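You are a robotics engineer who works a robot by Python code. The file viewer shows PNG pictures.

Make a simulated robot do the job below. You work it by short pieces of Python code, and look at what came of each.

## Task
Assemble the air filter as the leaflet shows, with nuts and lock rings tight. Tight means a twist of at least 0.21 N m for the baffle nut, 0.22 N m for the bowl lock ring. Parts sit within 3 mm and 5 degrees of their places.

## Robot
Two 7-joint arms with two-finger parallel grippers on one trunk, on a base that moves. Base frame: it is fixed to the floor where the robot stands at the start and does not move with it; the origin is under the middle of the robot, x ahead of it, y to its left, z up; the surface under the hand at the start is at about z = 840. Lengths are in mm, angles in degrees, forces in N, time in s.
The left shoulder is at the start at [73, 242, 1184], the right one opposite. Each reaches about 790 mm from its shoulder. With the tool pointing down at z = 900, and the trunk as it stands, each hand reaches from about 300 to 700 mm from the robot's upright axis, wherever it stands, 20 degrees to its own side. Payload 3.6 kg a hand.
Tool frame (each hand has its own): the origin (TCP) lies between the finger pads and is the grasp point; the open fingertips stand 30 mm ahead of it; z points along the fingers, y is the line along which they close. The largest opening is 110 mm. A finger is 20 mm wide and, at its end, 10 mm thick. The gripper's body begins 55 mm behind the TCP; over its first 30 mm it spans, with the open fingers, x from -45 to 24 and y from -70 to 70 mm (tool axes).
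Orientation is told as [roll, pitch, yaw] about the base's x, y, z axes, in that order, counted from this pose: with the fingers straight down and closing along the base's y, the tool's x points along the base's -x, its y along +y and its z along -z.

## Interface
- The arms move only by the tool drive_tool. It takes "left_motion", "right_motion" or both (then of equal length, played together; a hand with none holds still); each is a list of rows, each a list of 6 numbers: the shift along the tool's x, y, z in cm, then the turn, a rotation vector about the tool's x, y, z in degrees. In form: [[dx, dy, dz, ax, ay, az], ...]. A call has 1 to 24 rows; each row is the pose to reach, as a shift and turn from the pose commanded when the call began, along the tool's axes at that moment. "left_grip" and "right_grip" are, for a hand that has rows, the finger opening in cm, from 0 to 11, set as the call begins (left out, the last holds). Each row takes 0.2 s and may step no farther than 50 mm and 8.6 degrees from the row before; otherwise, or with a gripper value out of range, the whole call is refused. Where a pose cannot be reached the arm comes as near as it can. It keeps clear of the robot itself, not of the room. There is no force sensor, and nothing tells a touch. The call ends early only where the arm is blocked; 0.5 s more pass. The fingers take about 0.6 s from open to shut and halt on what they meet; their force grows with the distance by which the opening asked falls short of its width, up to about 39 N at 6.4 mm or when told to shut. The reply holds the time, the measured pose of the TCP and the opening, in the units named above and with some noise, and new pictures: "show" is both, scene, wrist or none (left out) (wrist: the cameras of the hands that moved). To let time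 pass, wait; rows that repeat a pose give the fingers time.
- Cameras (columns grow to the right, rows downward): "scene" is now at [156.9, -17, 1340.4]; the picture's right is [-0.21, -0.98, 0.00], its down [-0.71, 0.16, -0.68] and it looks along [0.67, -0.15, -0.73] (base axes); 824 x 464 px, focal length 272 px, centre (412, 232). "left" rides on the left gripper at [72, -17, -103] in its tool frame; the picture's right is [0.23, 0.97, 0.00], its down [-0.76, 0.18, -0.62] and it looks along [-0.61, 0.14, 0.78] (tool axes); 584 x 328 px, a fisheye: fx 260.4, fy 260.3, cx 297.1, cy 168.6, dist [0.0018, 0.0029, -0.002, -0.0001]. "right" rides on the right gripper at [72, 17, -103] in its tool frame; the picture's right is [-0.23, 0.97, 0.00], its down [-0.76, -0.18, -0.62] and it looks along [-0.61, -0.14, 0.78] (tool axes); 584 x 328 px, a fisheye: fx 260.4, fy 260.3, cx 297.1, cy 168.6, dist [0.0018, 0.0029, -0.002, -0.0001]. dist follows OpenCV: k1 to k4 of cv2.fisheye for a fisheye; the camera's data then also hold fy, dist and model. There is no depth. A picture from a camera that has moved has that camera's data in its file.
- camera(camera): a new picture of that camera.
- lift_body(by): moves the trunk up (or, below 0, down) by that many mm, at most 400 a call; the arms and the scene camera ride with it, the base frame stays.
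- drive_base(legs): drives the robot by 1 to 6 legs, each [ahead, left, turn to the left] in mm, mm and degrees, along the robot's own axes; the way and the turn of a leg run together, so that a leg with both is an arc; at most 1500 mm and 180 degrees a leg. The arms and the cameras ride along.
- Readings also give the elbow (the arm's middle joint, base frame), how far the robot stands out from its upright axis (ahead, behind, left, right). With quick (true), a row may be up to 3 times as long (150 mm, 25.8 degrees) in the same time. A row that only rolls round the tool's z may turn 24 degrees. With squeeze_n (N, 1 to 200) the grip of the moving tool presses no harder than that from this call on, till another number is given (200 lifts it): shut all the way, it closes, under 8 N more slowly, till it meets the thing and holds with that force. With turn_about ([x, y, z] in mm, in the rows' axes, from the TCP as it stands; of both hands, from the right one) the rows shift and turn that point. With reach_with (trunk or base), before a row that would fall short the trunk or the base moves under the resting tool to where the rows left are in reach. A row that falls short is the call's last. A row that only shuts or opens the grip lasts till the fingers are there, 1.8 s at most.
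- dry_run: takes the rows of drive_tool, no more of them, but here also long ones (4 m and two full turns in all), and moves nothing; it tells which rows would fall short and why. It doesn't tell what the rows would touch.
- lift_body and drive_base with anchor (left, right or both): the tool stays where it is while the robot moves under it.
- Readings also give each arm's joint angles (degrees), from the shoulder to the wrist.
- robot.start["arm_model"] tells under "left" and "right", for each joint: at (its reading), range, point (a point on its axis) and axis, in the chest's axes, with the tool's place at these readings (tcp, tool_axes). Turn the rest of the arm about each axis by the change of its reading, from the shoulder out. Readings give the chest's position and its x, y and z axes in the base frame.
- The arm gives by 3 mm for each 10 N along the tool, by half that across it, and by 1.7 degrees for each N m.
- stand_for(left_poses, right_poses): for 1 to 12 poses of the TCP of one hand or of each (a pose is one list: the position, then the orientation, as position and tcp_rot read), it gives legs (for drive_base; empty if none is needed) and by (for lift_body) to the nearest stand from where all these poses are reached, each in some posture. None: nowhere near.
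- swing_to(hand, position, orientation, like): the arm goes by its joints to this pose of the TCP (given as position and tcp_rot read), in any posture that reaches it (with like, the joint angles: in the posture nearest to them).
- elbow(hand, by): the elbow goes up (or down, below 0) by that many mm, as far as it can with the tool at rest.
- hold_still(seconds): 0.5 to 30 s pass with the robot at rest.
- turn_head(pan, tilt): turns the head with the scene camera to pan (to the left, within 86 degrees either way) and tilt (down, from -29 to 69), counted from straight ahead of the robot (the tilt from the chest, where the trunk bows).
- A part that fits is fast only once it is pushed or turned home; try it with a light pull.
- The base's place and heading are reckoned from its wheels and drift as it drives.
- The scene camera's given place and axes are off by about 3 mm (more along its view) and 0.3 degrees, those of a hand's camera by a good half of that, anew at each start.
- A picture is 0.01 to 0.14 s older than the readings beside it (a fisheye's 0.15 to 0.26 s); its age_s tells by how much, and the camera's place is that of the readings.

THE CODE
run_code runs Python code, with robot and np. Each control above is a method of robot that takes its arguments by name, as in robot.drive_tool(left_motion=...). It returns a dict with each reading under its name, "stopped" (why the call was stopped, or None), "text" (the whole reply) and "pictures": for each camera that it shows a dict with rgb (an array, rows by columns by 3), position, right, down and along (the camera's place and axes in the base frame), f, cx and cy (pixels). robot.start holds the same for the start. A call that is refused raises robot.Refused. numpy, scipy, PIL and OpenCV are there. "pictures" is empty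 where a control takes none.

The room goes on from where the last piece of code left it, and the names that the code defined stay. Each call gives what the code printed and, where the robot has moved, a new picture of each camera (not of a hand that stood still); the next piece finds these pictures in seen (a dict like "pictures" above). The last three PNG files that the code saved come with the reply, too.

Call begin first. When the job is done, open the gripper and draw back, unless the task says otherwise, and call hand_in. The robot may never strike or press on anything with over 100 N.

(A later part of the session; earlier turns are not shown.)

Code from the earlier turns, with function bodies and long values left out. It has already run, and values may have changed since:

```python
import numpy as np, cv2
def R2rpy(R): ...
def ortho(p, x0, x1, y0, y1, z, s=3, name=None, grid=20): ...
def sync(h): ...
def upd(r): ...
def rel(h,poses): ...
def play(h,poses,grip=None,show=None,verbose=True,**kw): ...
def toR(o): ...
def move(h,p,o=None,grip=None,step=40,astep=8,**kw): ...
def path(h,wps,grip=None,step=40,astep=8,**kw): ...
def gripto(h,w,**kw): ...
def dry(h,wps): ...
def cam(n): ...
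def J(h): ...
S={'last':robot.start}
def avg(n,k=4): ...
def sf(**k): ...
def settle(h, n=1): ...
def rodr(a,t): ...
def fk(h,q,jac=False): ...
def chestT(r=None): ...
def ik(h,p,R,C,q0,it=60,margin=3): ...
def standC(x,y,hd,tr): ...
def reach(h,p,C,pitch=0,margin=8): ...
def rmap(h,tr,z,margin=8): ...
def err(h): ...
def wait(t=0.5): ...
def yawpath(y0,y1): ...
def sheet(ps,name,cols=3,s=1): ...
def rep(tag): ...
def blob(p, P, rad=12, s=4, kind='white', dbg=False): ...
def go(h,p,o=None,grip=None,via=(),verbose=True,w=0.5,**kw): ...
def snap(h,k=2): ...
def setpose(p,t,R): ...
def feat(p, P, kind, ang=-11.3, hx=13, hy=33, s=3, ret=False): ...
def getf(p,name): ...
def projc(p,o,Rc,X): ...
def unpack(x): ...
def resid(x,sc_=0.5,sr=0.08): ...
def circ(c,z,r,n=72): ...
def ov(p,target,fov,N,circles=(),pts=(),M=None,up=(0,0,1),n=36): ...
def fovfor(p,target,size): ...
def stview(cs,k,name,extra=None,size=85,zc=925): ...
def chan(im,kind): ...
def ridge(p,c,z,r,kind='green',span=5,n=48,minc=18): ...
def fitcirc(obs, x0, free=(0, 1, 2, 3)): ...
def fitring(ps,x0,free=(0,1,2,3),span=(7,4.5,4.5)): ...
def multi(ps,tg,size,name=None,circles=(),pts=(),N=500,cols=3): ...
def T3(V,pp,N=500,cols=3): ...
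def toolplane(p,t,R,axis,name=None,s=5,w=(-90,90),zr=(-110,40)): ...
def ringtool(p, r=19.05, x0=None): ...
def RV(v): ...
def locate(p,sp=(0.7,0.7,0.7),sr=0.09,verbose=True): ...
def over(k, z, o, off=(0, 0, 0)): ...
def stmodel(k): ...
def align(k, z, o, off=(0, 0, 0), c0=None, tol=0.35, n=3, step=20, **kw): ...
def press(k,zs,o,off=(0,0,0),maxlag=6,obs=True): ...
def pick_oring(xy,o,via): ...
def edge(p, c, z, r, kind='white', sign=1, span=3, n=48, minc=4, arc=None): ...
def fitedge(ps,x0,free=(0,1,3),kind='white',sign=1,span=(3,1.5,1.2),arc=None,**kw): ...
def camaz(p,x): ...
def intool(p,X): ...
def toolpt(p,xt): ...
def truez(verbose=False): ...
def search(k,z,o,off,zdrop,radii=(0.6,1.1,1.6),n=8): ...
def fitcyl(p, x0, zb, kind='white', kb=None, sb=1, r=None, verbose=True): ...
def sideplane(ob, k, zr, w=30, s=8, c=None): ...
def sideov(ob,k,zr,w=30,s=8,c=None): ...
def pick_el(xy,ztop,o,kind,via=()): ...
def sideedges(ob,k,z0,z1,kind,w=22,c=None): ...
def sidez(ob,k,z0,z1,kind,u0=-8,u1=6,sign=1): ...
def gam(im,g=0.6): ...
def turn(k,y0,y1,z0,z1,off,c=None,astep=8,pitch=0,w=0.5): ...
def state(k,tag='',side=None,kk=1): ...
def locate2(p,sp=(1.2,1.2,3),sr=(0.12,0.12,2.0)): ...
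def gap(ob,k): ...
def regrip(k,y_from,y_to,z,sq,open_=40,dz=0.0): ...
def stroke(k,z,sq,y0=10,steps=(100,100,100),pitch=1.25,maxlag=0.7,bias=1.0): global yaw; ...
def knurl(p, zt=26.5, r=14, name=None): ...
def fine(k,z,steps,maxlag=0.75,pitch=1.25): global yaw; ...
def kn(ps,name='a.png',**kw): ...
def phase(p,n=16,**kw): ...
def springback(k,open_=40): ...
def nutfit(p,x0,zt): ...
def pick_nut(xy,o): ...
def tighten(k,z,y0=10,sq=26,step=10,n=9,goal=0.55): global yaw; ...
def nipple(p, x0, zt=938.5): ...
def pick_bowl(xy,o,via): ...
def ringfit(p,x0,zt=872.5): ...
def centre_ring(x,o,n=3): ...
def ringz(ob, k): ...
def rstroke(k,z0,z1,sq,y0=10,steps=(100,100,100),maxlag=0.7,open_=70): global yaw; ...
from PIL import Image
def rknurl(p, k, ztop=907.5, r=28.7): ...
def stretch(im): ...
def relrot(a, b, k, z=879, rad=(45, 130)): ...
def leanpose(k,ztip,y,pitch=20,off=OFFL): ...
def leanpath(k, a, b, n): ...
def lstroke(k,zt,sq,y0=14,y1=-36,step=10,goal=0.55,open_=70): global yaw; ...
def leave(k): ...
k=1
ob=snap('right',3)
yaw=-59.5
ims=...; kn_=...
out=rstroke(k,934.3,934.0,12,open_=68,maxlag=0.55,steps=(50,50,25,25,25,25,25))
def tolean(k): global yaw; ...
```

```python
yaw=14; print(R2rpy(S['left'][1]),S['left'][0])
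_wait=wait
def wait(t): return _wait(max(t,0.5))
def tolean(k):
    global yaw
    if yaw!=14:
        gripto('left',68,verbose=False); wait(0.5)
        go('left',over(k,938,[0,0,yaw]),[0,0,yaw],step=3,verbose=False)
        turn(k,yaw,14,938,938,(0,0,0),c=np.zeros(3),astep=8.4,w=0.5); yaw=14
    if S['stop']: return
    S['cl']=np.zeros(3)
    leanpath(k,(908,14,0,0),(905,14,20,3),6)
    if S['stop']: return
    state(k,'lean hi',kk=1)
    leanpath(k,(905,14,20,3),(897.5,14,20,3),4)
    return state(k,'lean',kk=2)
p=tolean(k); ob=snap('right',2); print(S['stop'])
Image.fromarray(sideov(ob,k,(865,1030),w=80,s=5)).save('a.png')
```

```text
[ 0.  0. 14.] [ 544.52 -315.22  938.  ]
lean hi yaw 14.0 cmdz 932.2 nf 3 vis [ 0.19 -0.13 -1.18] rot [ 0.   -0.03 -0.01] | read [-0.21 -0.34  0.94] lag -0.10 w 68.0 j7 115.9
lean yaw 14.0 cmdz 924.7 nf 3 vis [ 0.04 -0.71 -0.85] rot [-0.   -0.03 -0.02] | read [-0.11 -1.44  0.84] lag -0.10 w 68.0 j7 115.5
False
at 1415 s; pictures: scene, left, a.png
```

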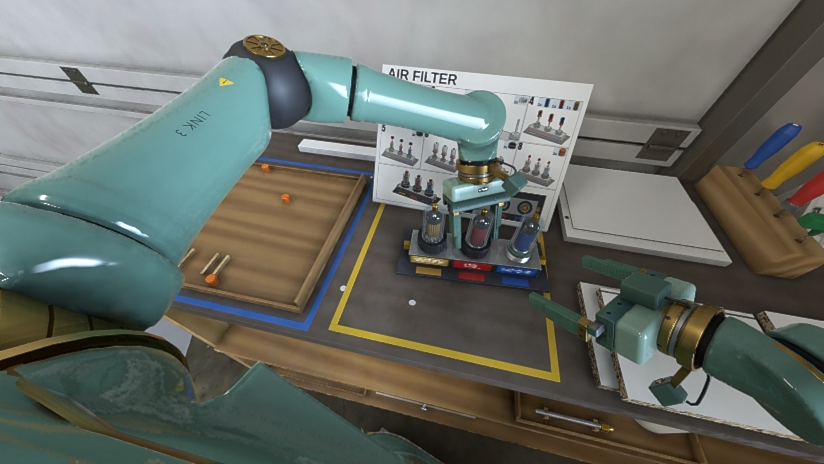

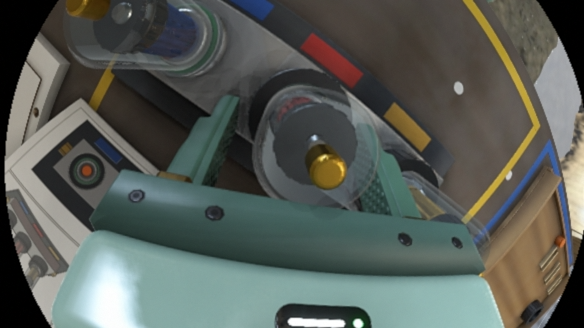

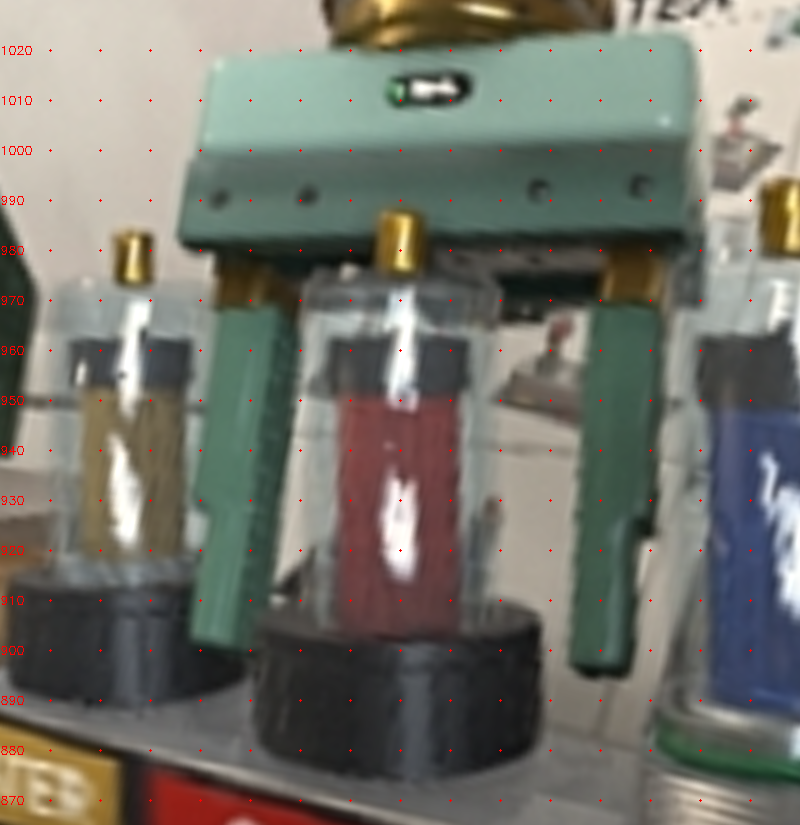

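```python
out=lstroke(k,897.5,20,step=5,goal=0.65,y1=-31,open_=68)
springback(k,open_=68)
sheet([gam(sideov(q,k,(868,925),w=45,s=5)) for p,q in out],'b.png',3)
```

```text
open yaw 14.0 cmdz 924.7 nf 3 vis [ 0.04 -0.69 -0.9 ] rot [ 0.   -0.03 -0.02] | read [-0.11 -1.44  0.84] lag -0.10 w 68.0 j7 115.5
gripped yaw 14.0 cmdz 924.7 nf 3 vis [-0.7   0.11 -0.2 ] rot [ 0.03  0.01 -0.09] | read [-1.11 -0.34  0.04] lag -0.03 w 56.9 j7 115.5
 yaw 9.0 cmdz 924.7 nf 3 vis [-0.24  0.46  0.17] rot [0.04 0.02 0.47] | read [ 0.47  0.37 -0.26] lag 0.33 w 57.0 j7 111.9
 yaw 4.0 cmdz 924.7 nf 3 vis [-0.97  0.5   0.18] rot [0.06 0.06 0.5 ] | read [-0.66  0.11  0.84] lag 0.43 w 56.3 j7 108.3
 yaw -1.0 cmdz 924.7 nf 3 vis [ 0.52  0.41 -0.48] rot [0.04 0.02 0.17] | read [0.81 0.05 0.44] lag 0.27 w 55.4 j7 104.6
 yaw -6.0 cmdz 924.7 nf 4 vis [-0.2   0.59 -0.15] rot [-0.01  0.04  0.68] | read [-0.12 -0.31  0.84] lag 0.67 w 55.3 j7 101.4
 yaw -11.0 cmdz 924.7 nf 4 vis [-0.3   0.54 -0.11] rot [0.02 0.05 0.59] | read [-0.16 -1.48 -0.46] lag 0.50 w 55.3 j7 97.8
 yaw -16.0 cmdz 924.7 nf 3 vis [-0.28  0.76 -0.09] rot [-0.04  0.01  1.12] | read [ 0.01  0.32 -0.36] lag 0.83 w 55.3 j7 94.7
GOAL
springback vis 1.28 (1.12 -> -0.16) read 1.13  => 0.75 Nm [-0.28  0.77 -0.09] [-0.02  0.22  0.31]
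at 1425 s; pictures: scene, left, b.png
```

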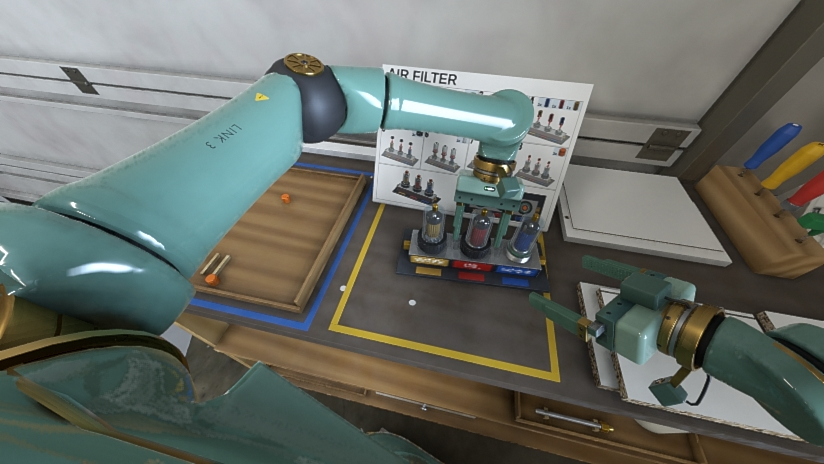

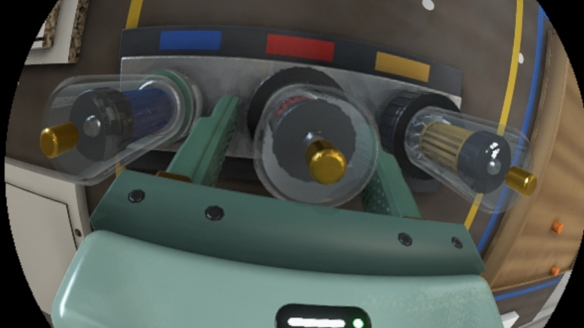

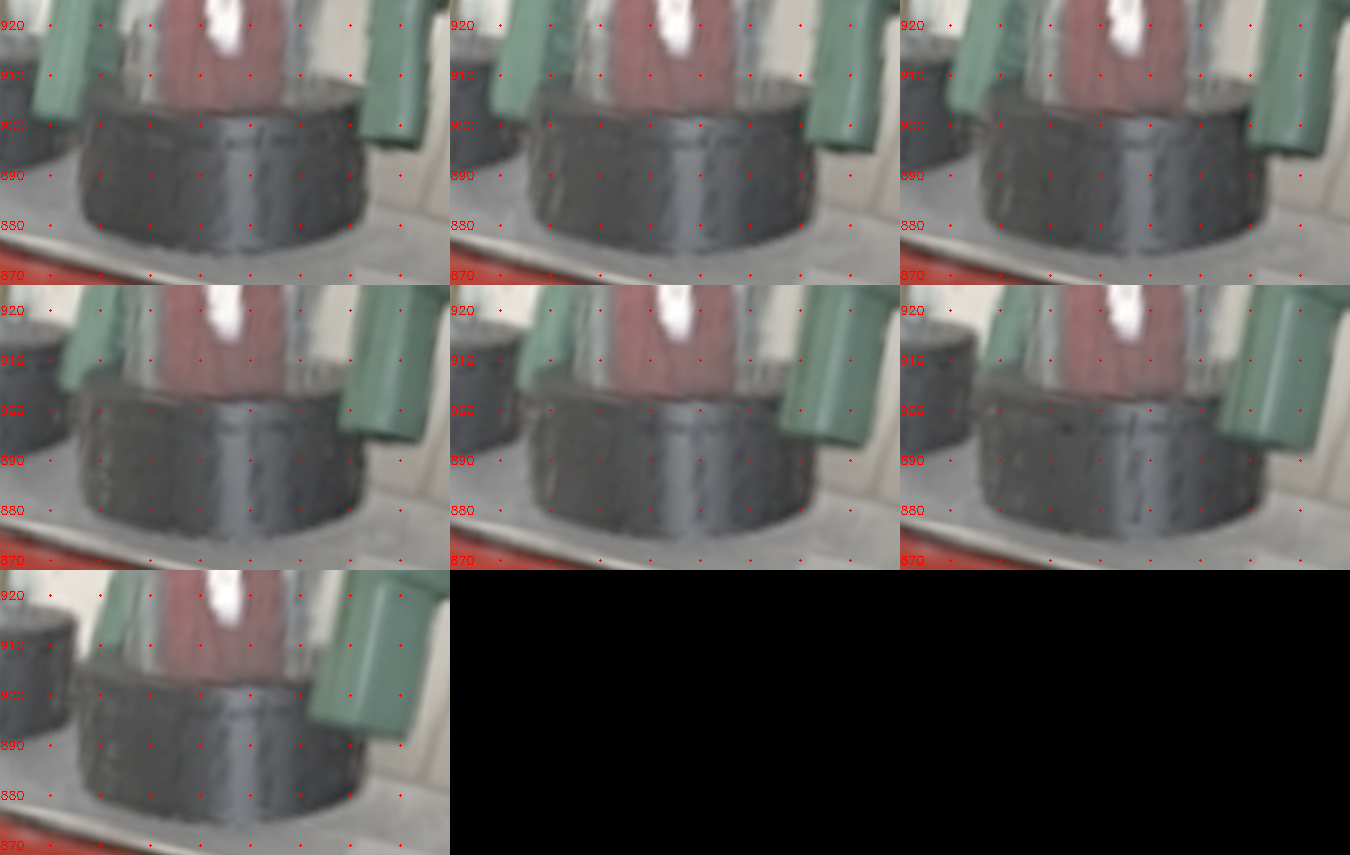

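```python
leave(k); print(S['stop'])
o=[0,0,-85]
go('left',(665.5,335,930),o,grip=74,via=[((580,-80,1050),[0,0,-50]),((650,200,1030),[0,0,-80]),((665.5,335,980),o)])
a=snap('left',2); x=ringfit(a,(665.5,335)); xt=intool(a,x)
ortho(a,590,740,270,400,857,6,'a.png')
```

```text
False
left cmd [665.5 335.  930. ] [  0.   0. -85.] err [-0.9 -0.1  0.6] [ 0.21 -0.08 -0.2 ] w 74.1 j [ 120.  104. -111.   77.  119. -106.  -47.]
bore [665.03 335.54 872.5   20.52] 0.1 48 tool [ 0.58 -0.42 57.5 ]
at 1435 s; pictures: scene, left, a.png
```

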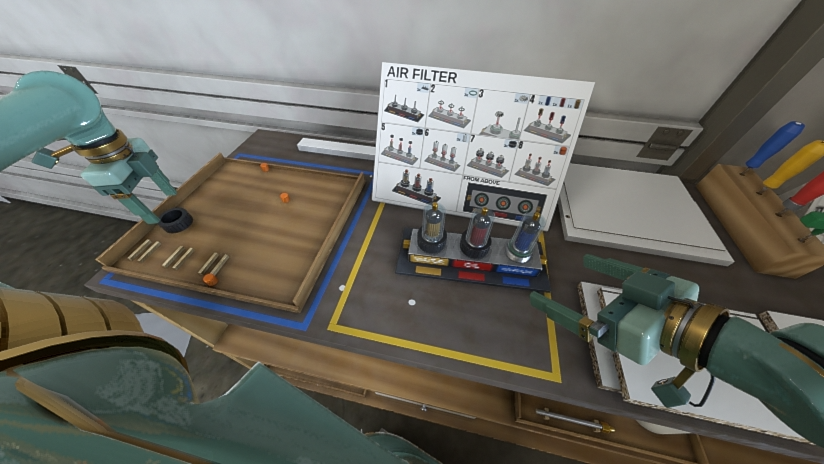

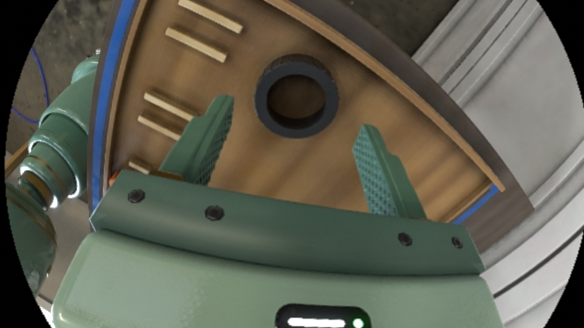

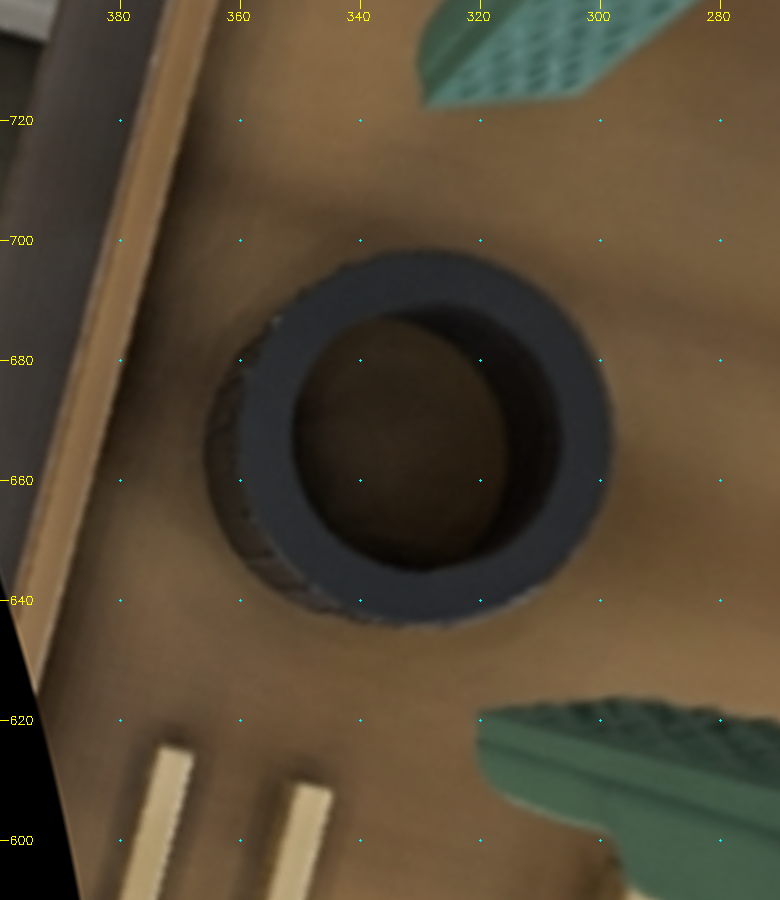

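```python
go('left',np.array([x[0],x[1],893.5]),o,step=10)
x,xt=centre_ring(x,o); print(x,xt,S['stop'])
assert not S['stop'] and np.abs(xt[:2]).max()<1.2
gripto('left',0,squeeze_n=25); wait(0.8)
P0=S['left'][0].copy()
go('left',P0+[0,0,12],o,step=4,verbose=False)
go('left',P0+[0,0,90],o,step=20)
a=snap('left',2)
t,R=a['pose']; c=t+R@np.array([0,0,21.])
xf,e3,n3=fitedge([a],[c[0],c[1],c[2],20.6],free=(0,1,3),kind='dark',sign=1,span=(1.5,1.2,1.2),minc=1); print(xf,e3,n3,intool(a,xf))
```

```text
left cmd [665.03 335.54 893.5 ] [  0.   0. -85.] err [ 1.97 -1.44  1.3 ] [ 0.21 -0.08 -0.2 ] w 74.1 j [ 119.  103. -118.   76.  117.  -96.  -52.]
bore [663.51 337.3  872.5   20.58] 0.08 47 tool [ 1.89 -1.37 21.  ]
bore [663.68 337.56 872.5   20.58] 0.06 48 tool [ 0.91 -0.29 21.  ]
bore [663.56 336.65 872.5   20.56] 0.08 48 tool [-0.58 -0.29 21.  ]
[663.56 336.65 872.5   20.56] [-0.58 -0.29 21.  ] False
left at [664.5 336.3 893.3] [  0.1   0.2 -85.2] err [ 0.7  -0.95 -0.2 ] [ 0.21 -0.08 -0.2 ] w 55.5 t 1440.6
left cmd [663.8  337.25 983.5 ] [  0.   0. -85.] err [ 0.5  -0.75  1.2 ] [ 0.2   0.02 -0.2 ] w 55.4 j [ 116.  104.  -98.   78.  125. -119.  -40.]
[663.69 337.79 962.5   21.59] 0.2 34 [ 0.55 -0.07 21.  ]
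at 1445 s; pictures: scene, left
```

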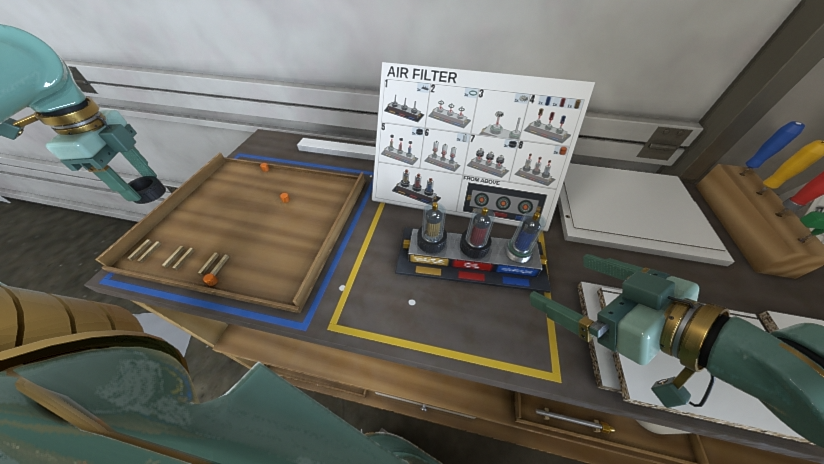

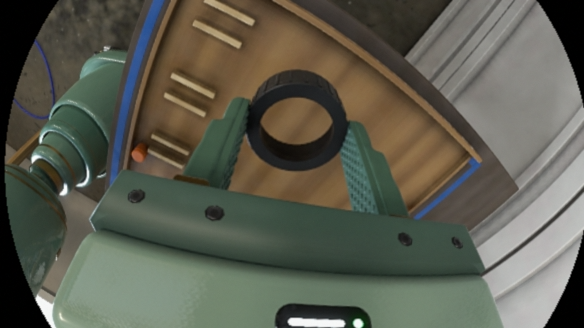

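```python
k=2; o=[0,0,-74]
go('left',over(k,1056,o),o,via=[((650,200,1056),[0,0,-80]),((580,-80,1060),[0,0,-74])])
off=(0.3,0.1,0)
p=align(k,1038,o,off)
ob=snap('right',3)
print(sideedges(ob,k,997,1006,'dark',w=36),sideedges(ob,k,979,986,'yellow',w=10))
Image.fromarray(gam(sideov(ob,k,(950,1040),w=55,s=7))).save('a.png')
Image.fromarray(gam(cv2.resize(p['rgb'][40:200,210:390],None,fx=5,fy=5,interpolation=cv2.INTER_CUBIC))).save('b.png')
```

```text
left cmd [ 528.56 -398.81 1056.  ] [  0.   0. -74.] err [-1.66 -1.69  2.2 ] [-0.07 -0.12  0.1 ] w 55.4 j [ 109.    6.  -89.   71.  137. -117.   61.]
 align z 1038 e [ 0.45 -0.24  0.02] rot [-0.01 -0.02  0.  ]
 align z 1038 e [ 0.27 -0.21  0.05] rot [-0.02 -0.03  0.  ]
(np.float64(-28.61), np.float64(28.89), np.float64(0.14)) (np.float64(-1.42), np.float64(2.2), np.float64(0.39))
at 1452 s; pictures: scene, left, a.png, b.png
```

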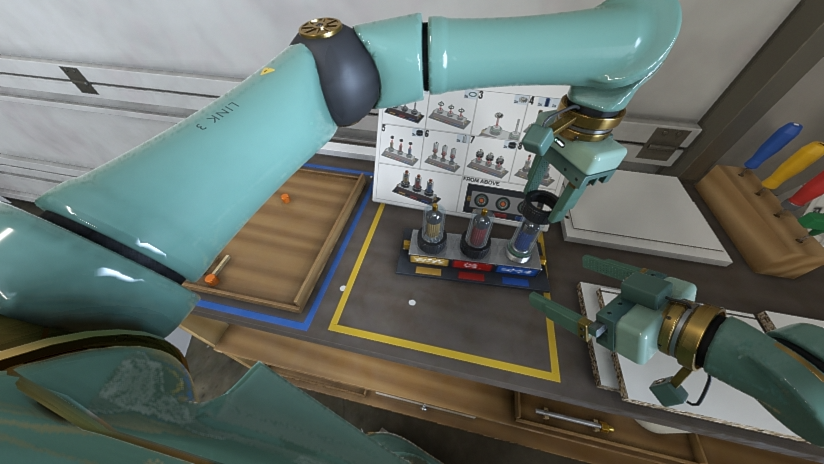

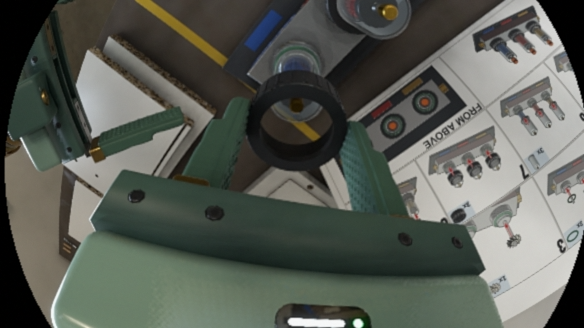

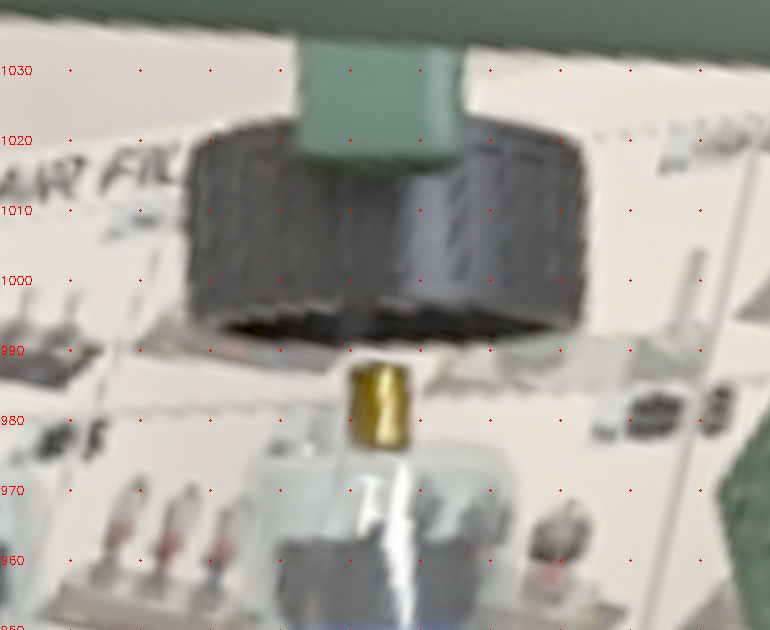

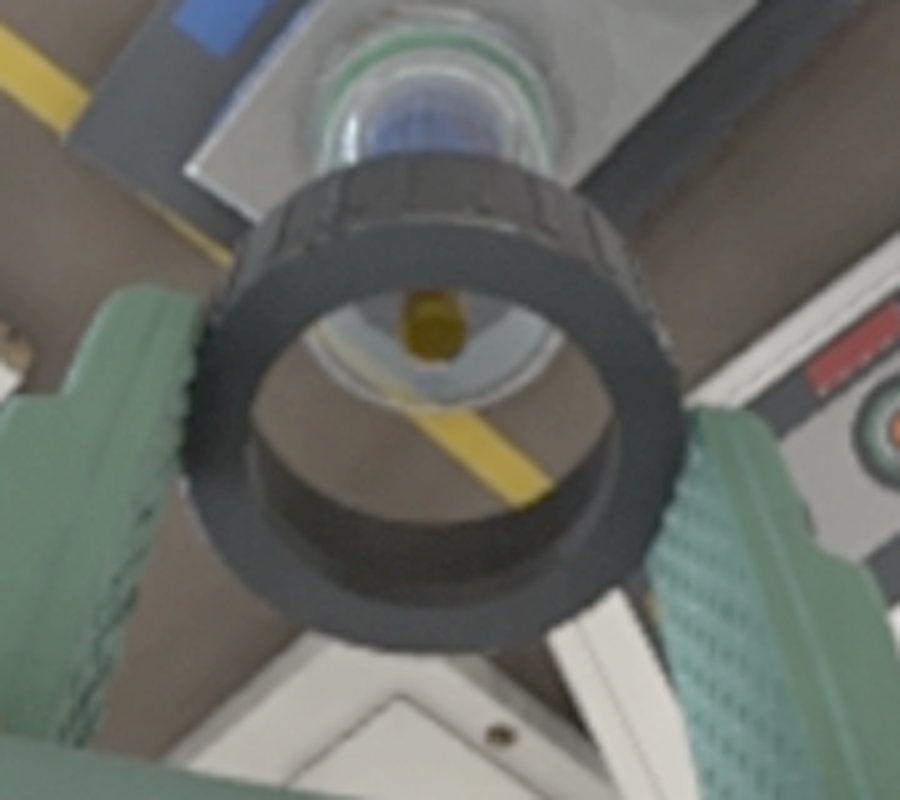

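```python
off=(-0.4,0.1,0); c=S['c'].copy()
go('left',over(k,1010,o,off)+c,o,step=4,verbose=False)
p=snap('left',2); locate(p); ob=snap('right',3)
print(sideedges(ob,k,970,985,'dark',w=36),sideedges(ob,k,930,948,'blue',w=20))
Image.fromarray(gam(sideov(ob,k,(920,1010),w=55,s=7))).save('a.png')
Image.fromarray(gam(cv2.resize(p['rgb'][40:200,210:390],None,fx=5,fy=5,interpolation=cv2.INTER_CUBIC))).save('b.png')
```

```text
locate ['blu'] d [ 0.24 -0.18  0.03 -0.01 -0.01  0.  ] res px [0. 0.]
(np.float64(-29.69), np.float64(27.99), np.float64(-0.85)) (np.float64(-13.22), np.float64(10.77), np.float64(-1.22))
at 1455 s; pictures: scene, left, a.png, b.png
```

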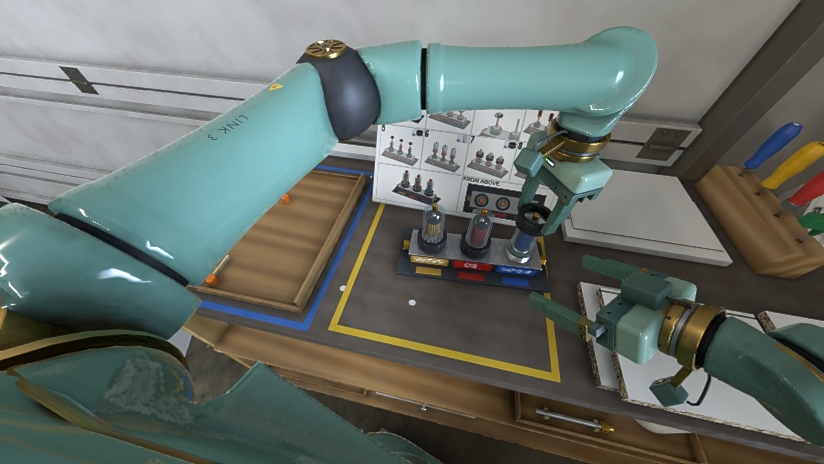

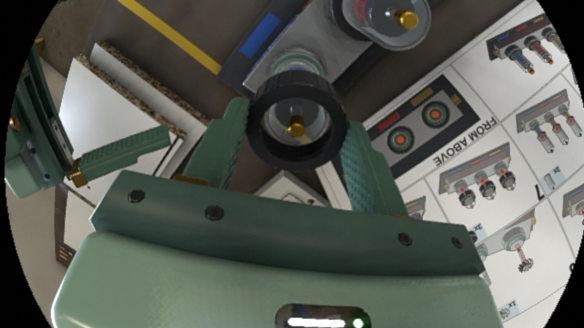

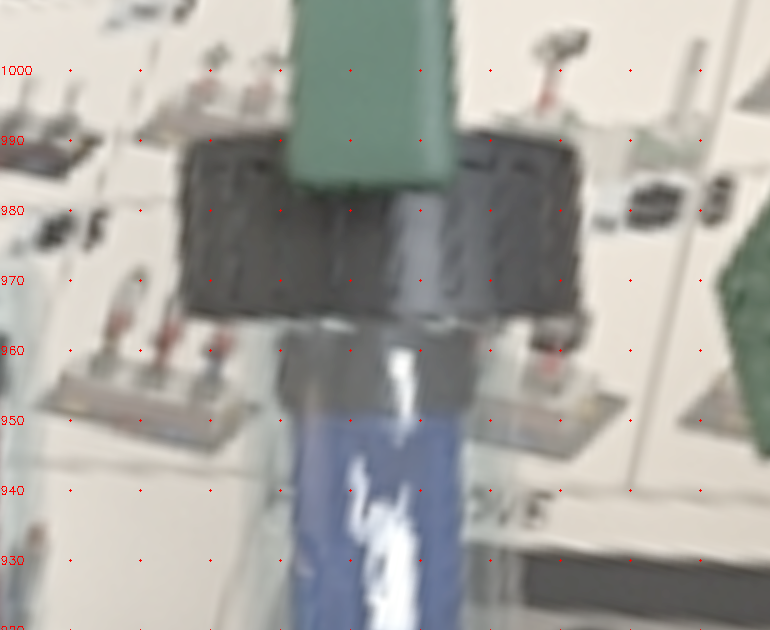

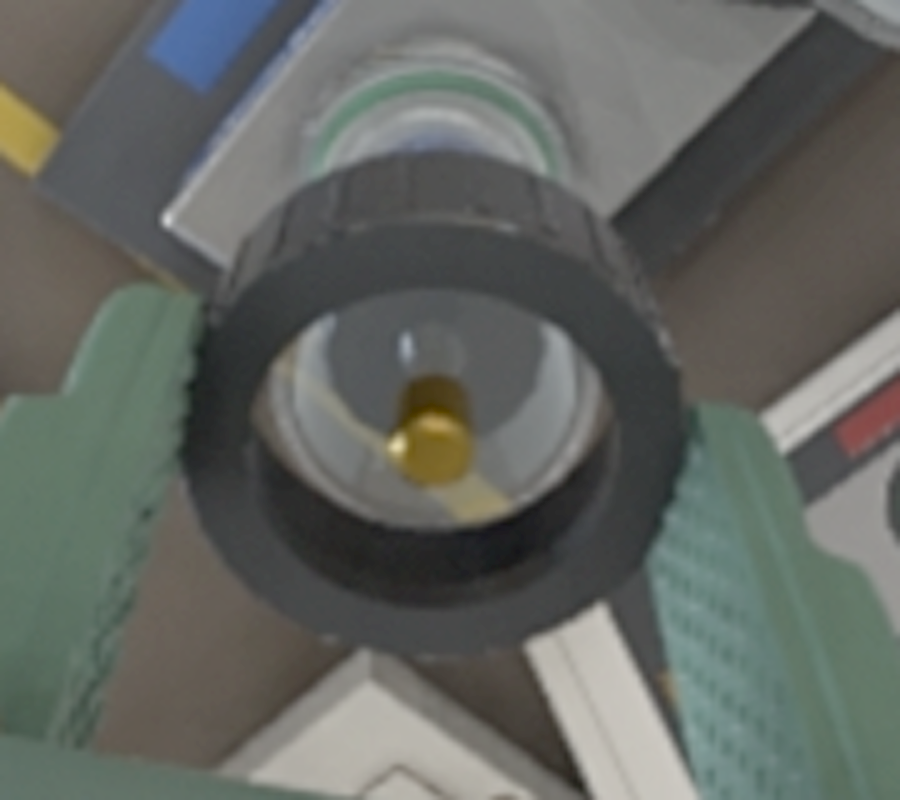

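```python
L,Rr=press(k,[1002,996,985,965,950,943,939,936,934.6],o,off,maxlag=3)
sheet([gam(sideov(q,k,(868,1000),w=50,s=3.2)) for q in Rr],'a.png',5)
```

```text
z 1002 true z 1002.5 read z 1003.1 e [ 0.84 -0.21  0.47] rot [-0.02 -0.04  0.  ] w 55.4
 z 996 true z 996.4 read z 997.4 e [-0.36  0.08  0.39] rot [-0.  0.  0.] w 55.4
 z 985 true z 987.0 read z 986.8 e [ 0.25 -0.5   1.98] rot [-0.02 -0.02  0.01] w 55.4
 z 965 true z 964.7 read z 965.4 e [ 0.76  0.03 -0.33] rot [-0.   -0.03 -0.  ] w 55.4
 z 950 true z 950.6 read z 950.8 e [ 0.08 -0.05  0.62] rot [-0.01 -0.01  0.  ] w 55.4
 z 943 true z 943.5 read z 943.2 e [ 0.46 -0.11  0.53] rot [-0.01 -0.02  0.  ] w 55.4
 z 939 true z 940.5 read z 940.7 e [ 0.13 -0.26  1.54] rot [-0.01 -0.01  0.  ] w 55.4
 z 936 true z 937.6 read z 936.9 e [-0.01 -0.24  1.62] rot [-0.01 -0.01  0.  ] w 55.4
 z 934.6 true z 936.6 read z 935.4 e [-0.15 -0.29  2.02] rot [-0.01 -0.    0.01] w 55.4
at 1468 s; pictures: scene, left, a.png
```

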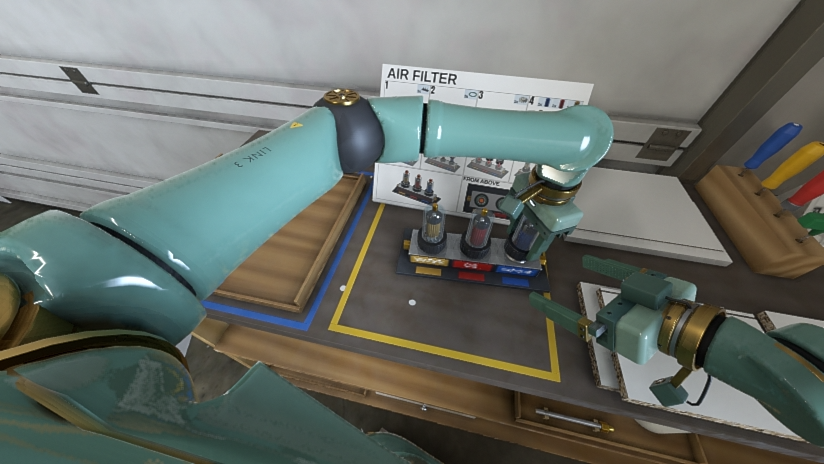

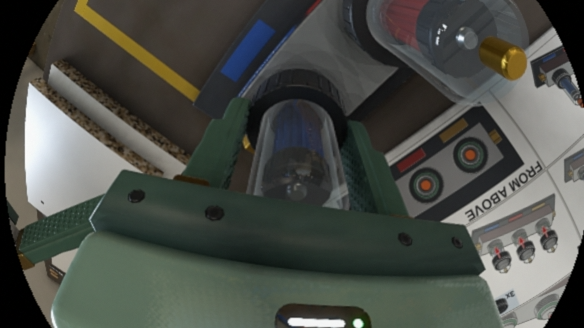

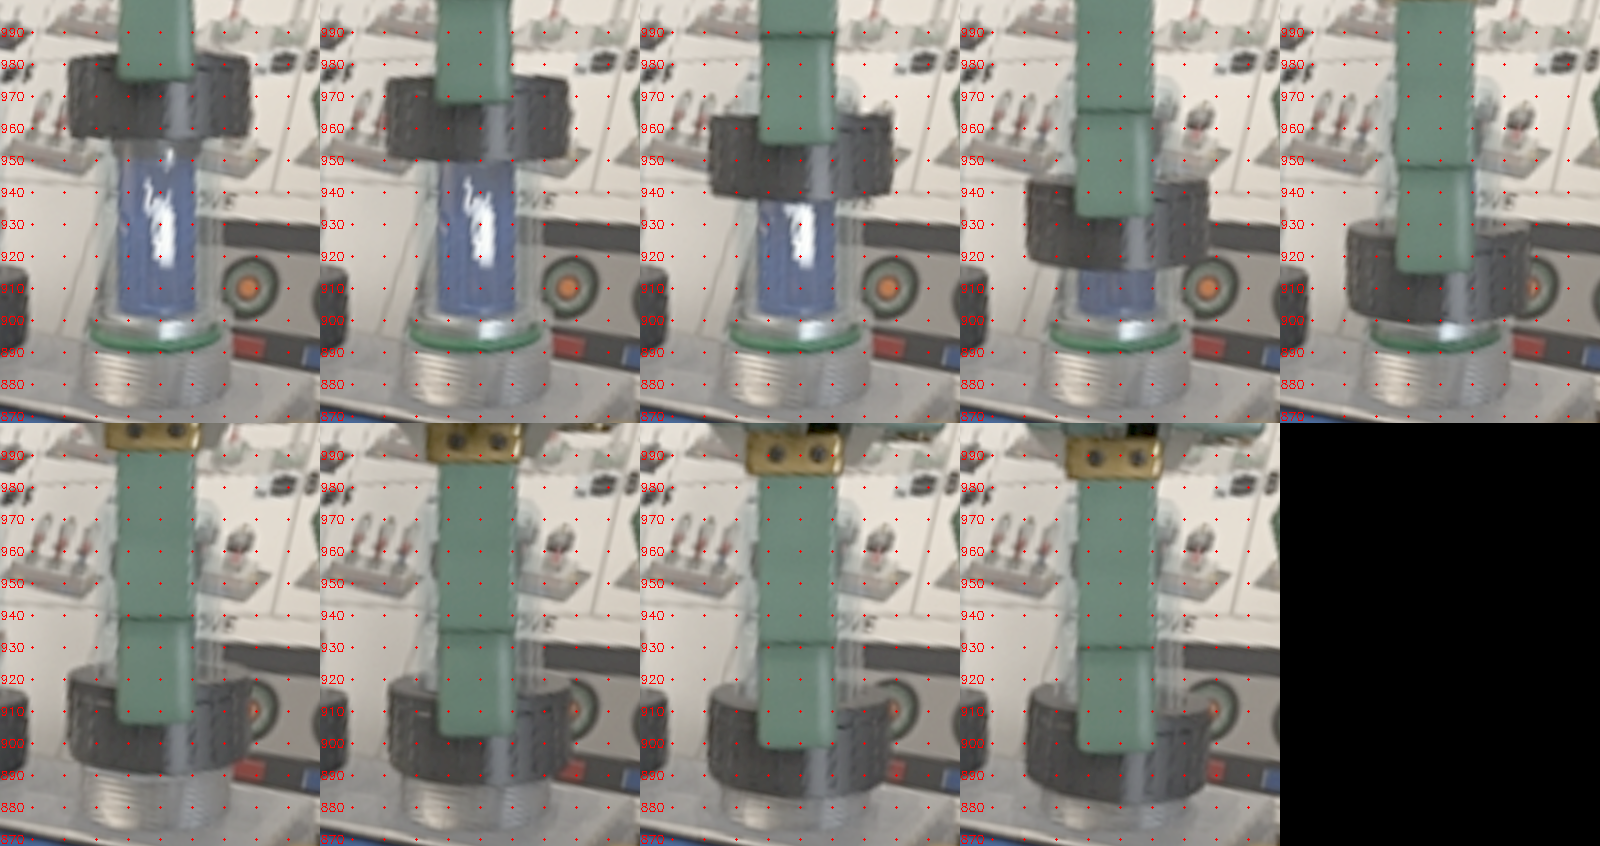

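```python
gripto('left',68,verbose=False); wait(0.6)
ob=snap('right',3); ims=[gam(sideov(ob,k,(868,940),w=50,s=6))]
yaw=-74
go('left',over(k,938,[0,0,yaw]),[0,0,yaw],step=3,verbose=False)
out=rstroke(k,937.5,934.6,12,open_=68)
ims+=[gam(sideov(q,k,(868,940),w=50,s=6)) for p,q in out]
sheet(ims,'a.png',2)
sheet([cv2.resize(stretch(rknurl(p,k,912.5)),None,fx=2,fy=1.5) for p,q in out],'b.png',1)
print(yaw,S['stop'])
```

```text
gripped yaw 10.0 cmdz 937.5 nf 4 vis [ 0.01  0.21 -0.16] rot [0.12 0.02 0.03] | read [-0.16  0.01  1.4 ] lag 0.10 w 56.8 j7 133.9
 yaw -90.0 cmdz 935.9 nf 1 vis [-0.64 -0.13  0.89] rot [-0.    0.01  0.59] | read [-1.16  0.81  2.24] lag -0.10 w 56.8 j7 40.7
 yaw 170.0 cmdz 935.2 nf 0 vis [0. 0. 0.] rot [0. 0. 0.] | read [-0.86  0.61  1.67] lag -0.20 w 56.8 j7 -52.8
 yaw 70.0 cmdz 934.6 nf 1 vis [-0.32  0.41  1.5 ] rot [ 0.01  0.01 -0.82] | read [-0.66  0.61  2.  ] lag -0.10 w 56.8 j7 -146.8
-290 False
at 1486 s; pictures: scene, left, a.png, b.png
```

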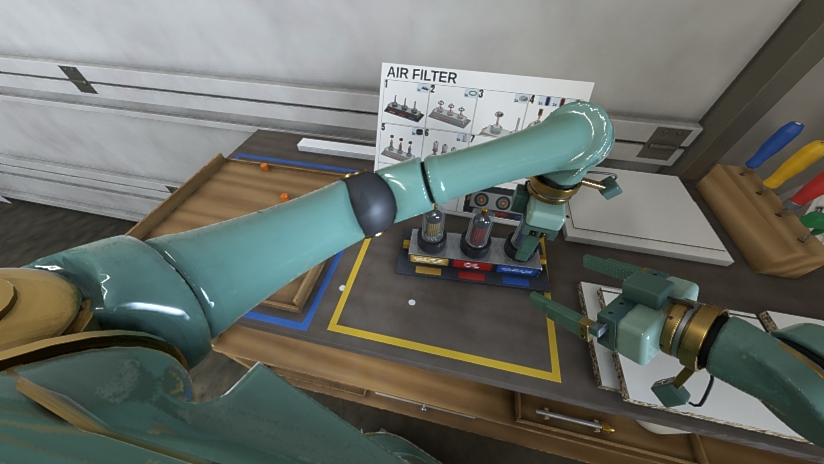

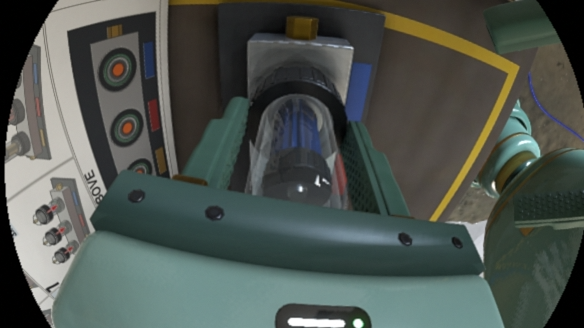

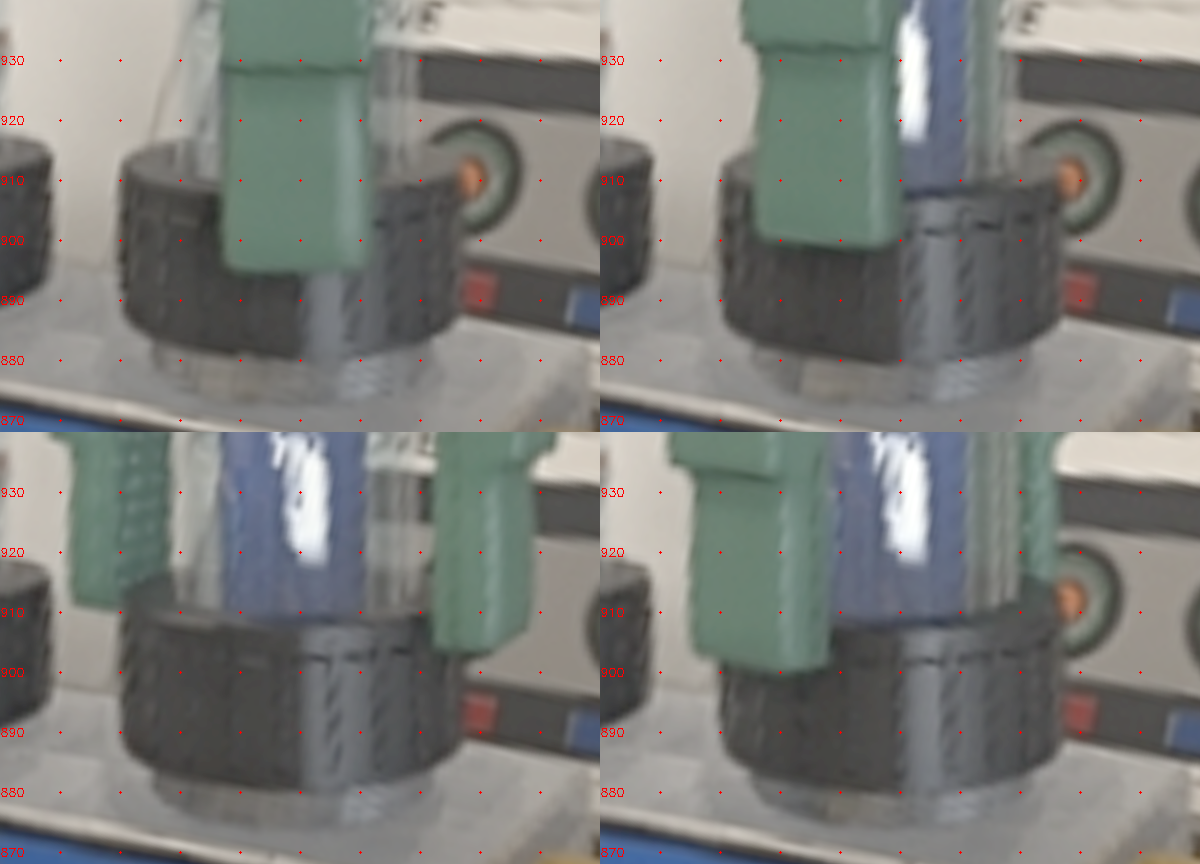

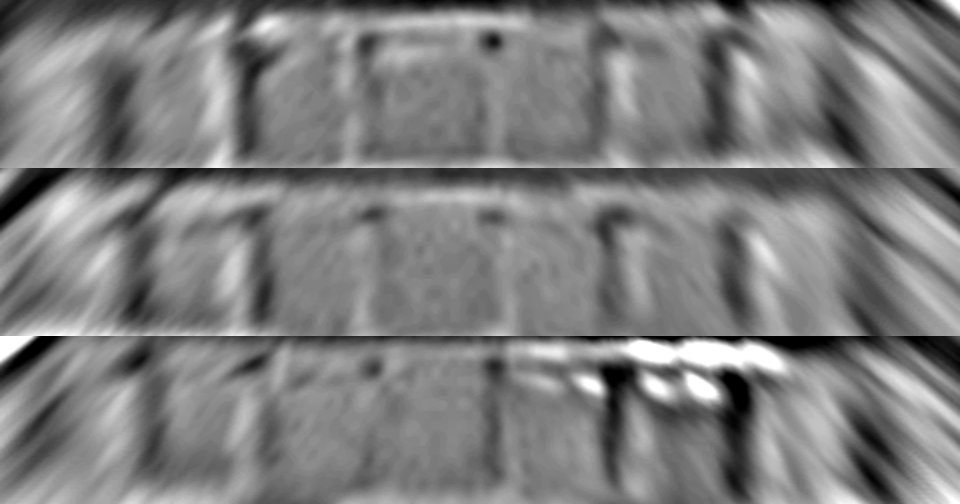

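```python
r=robot.hold_still(seconds=0.5); print([ (kk_,v) for kk_,v in r.items() if 'elbow' in kk_], r['text'][:1200])
```

```text
[('left_elbow', [500.0, -121.7, 1050.8]), ('right_elbow', [30.8, -682.1, 1093.1])] time_s: 1486.9
left_position: [527.9, -398.2, 936.6]
left_tcp_rot: [0.2, -0.2, 69.9]
left_gripper_width: 56.8
left_joint angles: [75.8, 1.7, -59.2, 73.0, 110.8, -140.0, -146.7]
left_elbow: [500.0, -121.7, 1050.8]
right_position: [400.8, -419.6, 975.0]
right_tcp_rot: [-0.2, -60.0, 29.9]
right_gripper_width: 109.9
right_joint angles: [76.5, 59.1, -85.1, 133.9, -143.3, 35.7, -159.7]
right_elbow: [30.8, -682.1, 1093.1]
trunk travel left (down, up): [-278.0, 485.0]
robot x, y, heading: [65.2, -129.5, -30.3]
stands out: [595.0, 313.0, 308.0, 558.0]
chest position: [118.0, -159.1, 1165.1]
chest axes: [[0.8508, -0.4981, -0.1675], [0.5052, 0.863, 0.0001], [0.1446, -0.0847, 0.9859]]
head pan, tilt: [27.9, 49.9]
at 1487 s; pictures: scene
```

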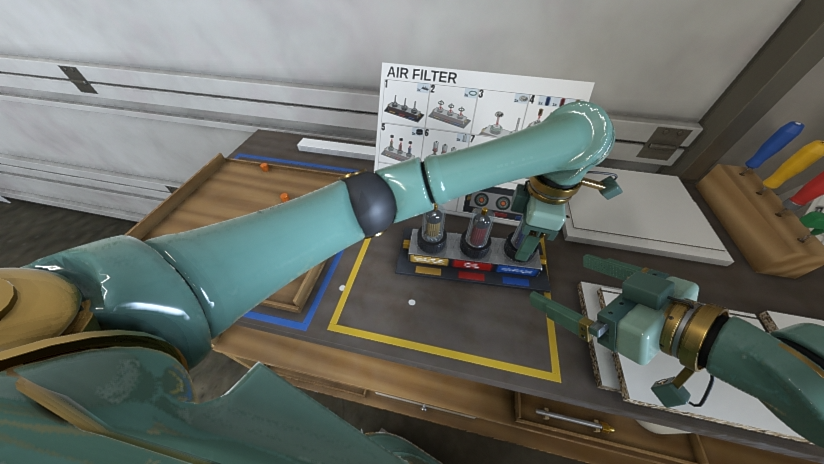

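```python
ims=[];kn_=[]
for z0,z1,zt in [(935.8,934.2,911),(934.8,934.0,909.5)]:
    gripto('left',68,verbose=False); wait(0.5)
    go('left',over(k,937,[0,0,yaw]),[0,0,yaw],step=3,verbose=False)
    out=rstroke(k,z0,z1,12,open_=68,maxlag=0.6)
    r=robot.hold_still(seconds=0.5); print('elbow',r['left_elbow'])
    ims+=[gam(sideov(q,k,(868,925),w=45,s=6)) for p,q in out]
    kn_+=[cv2.resize(stretch(rknurl(p,k,zt)),None,fx=2,fy=1.2) for p,q in out]
    if S['stop'] or yaw!=-290 or r['left_elbow'][2]<1030: break
sheet(ims,'a.png',3); sheet(kn_,'b.png',1)
print(yaw,S['stop'])
```

```text
gripped yaw 10.0 cmdz 935.8 nf 4 vis [ 0.39  0.23 -0.32] rot [ 0.05 -0.01  0.  ] | read [0.64 0.01 0.7 ] lag 0.10 w 56.6 j7 133.7
 yaw -90.0 cmdz 934.9 nf 1 vis [-0.59  0.    0.58] rot [0.   0.01 0.25] | read [-1.06 -0.89  1.21] lag -0.40 w 56.6 j7 40.7
 yaw 170.0 cmdz 934.5 nf 0 vis [0. 0. 0.] rot [0. 0. 0.] | read [-0.96  0.71  1.35] lag -0.30 w 56.6 j7 -53.6
 yaw 70.0 cmdz 934.2 nf 0 vis [0. 0. 0.] rot [0. 0. 0.] | read [ 0.34 -0.49  1.8 ] lag -0.20 w 56.4 j7 -147.6
elbow [499.9, -118.8, 1052.3]
gripped yaw 10.0 cmdz 934.8 nf 4 vis [0.59 0.26 0.66] rot [ 0.12  0.02 -0.24] | read [-0.06  0.11  0.6 ] lag -0.10 w 56.4 j7 132.9
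 yaw -90.0 cmdz 934.3 nf 1 vis [-0.39 -0.15  0.71] rot [-0.    0.01  0.53] | read [ 0.54 -1.09  0.85] lag -0.10 w 56.4 j7 40.4
 yaw 170.0 cmdz 934.2 nf 0 vis [0. 0. 0.] rot [0. 0. 0.] | read [ 0.44 -0.89  1.53] lag 0.10 w 56.0 j7 -53.6
 yaw 70.0 cmdz 934.0 nf 1 vis [-0.36  0.27  1.18] rot [ 0.    0.01 -0.46] | read [-0.06 -0.89  1.6 ] lag -0.40 w 55.1 j7 -148.6
elbow [502.9, -116.8, 1051.8]
-290 False
at 1538 s; pictures: scene, a.png, b.png
```

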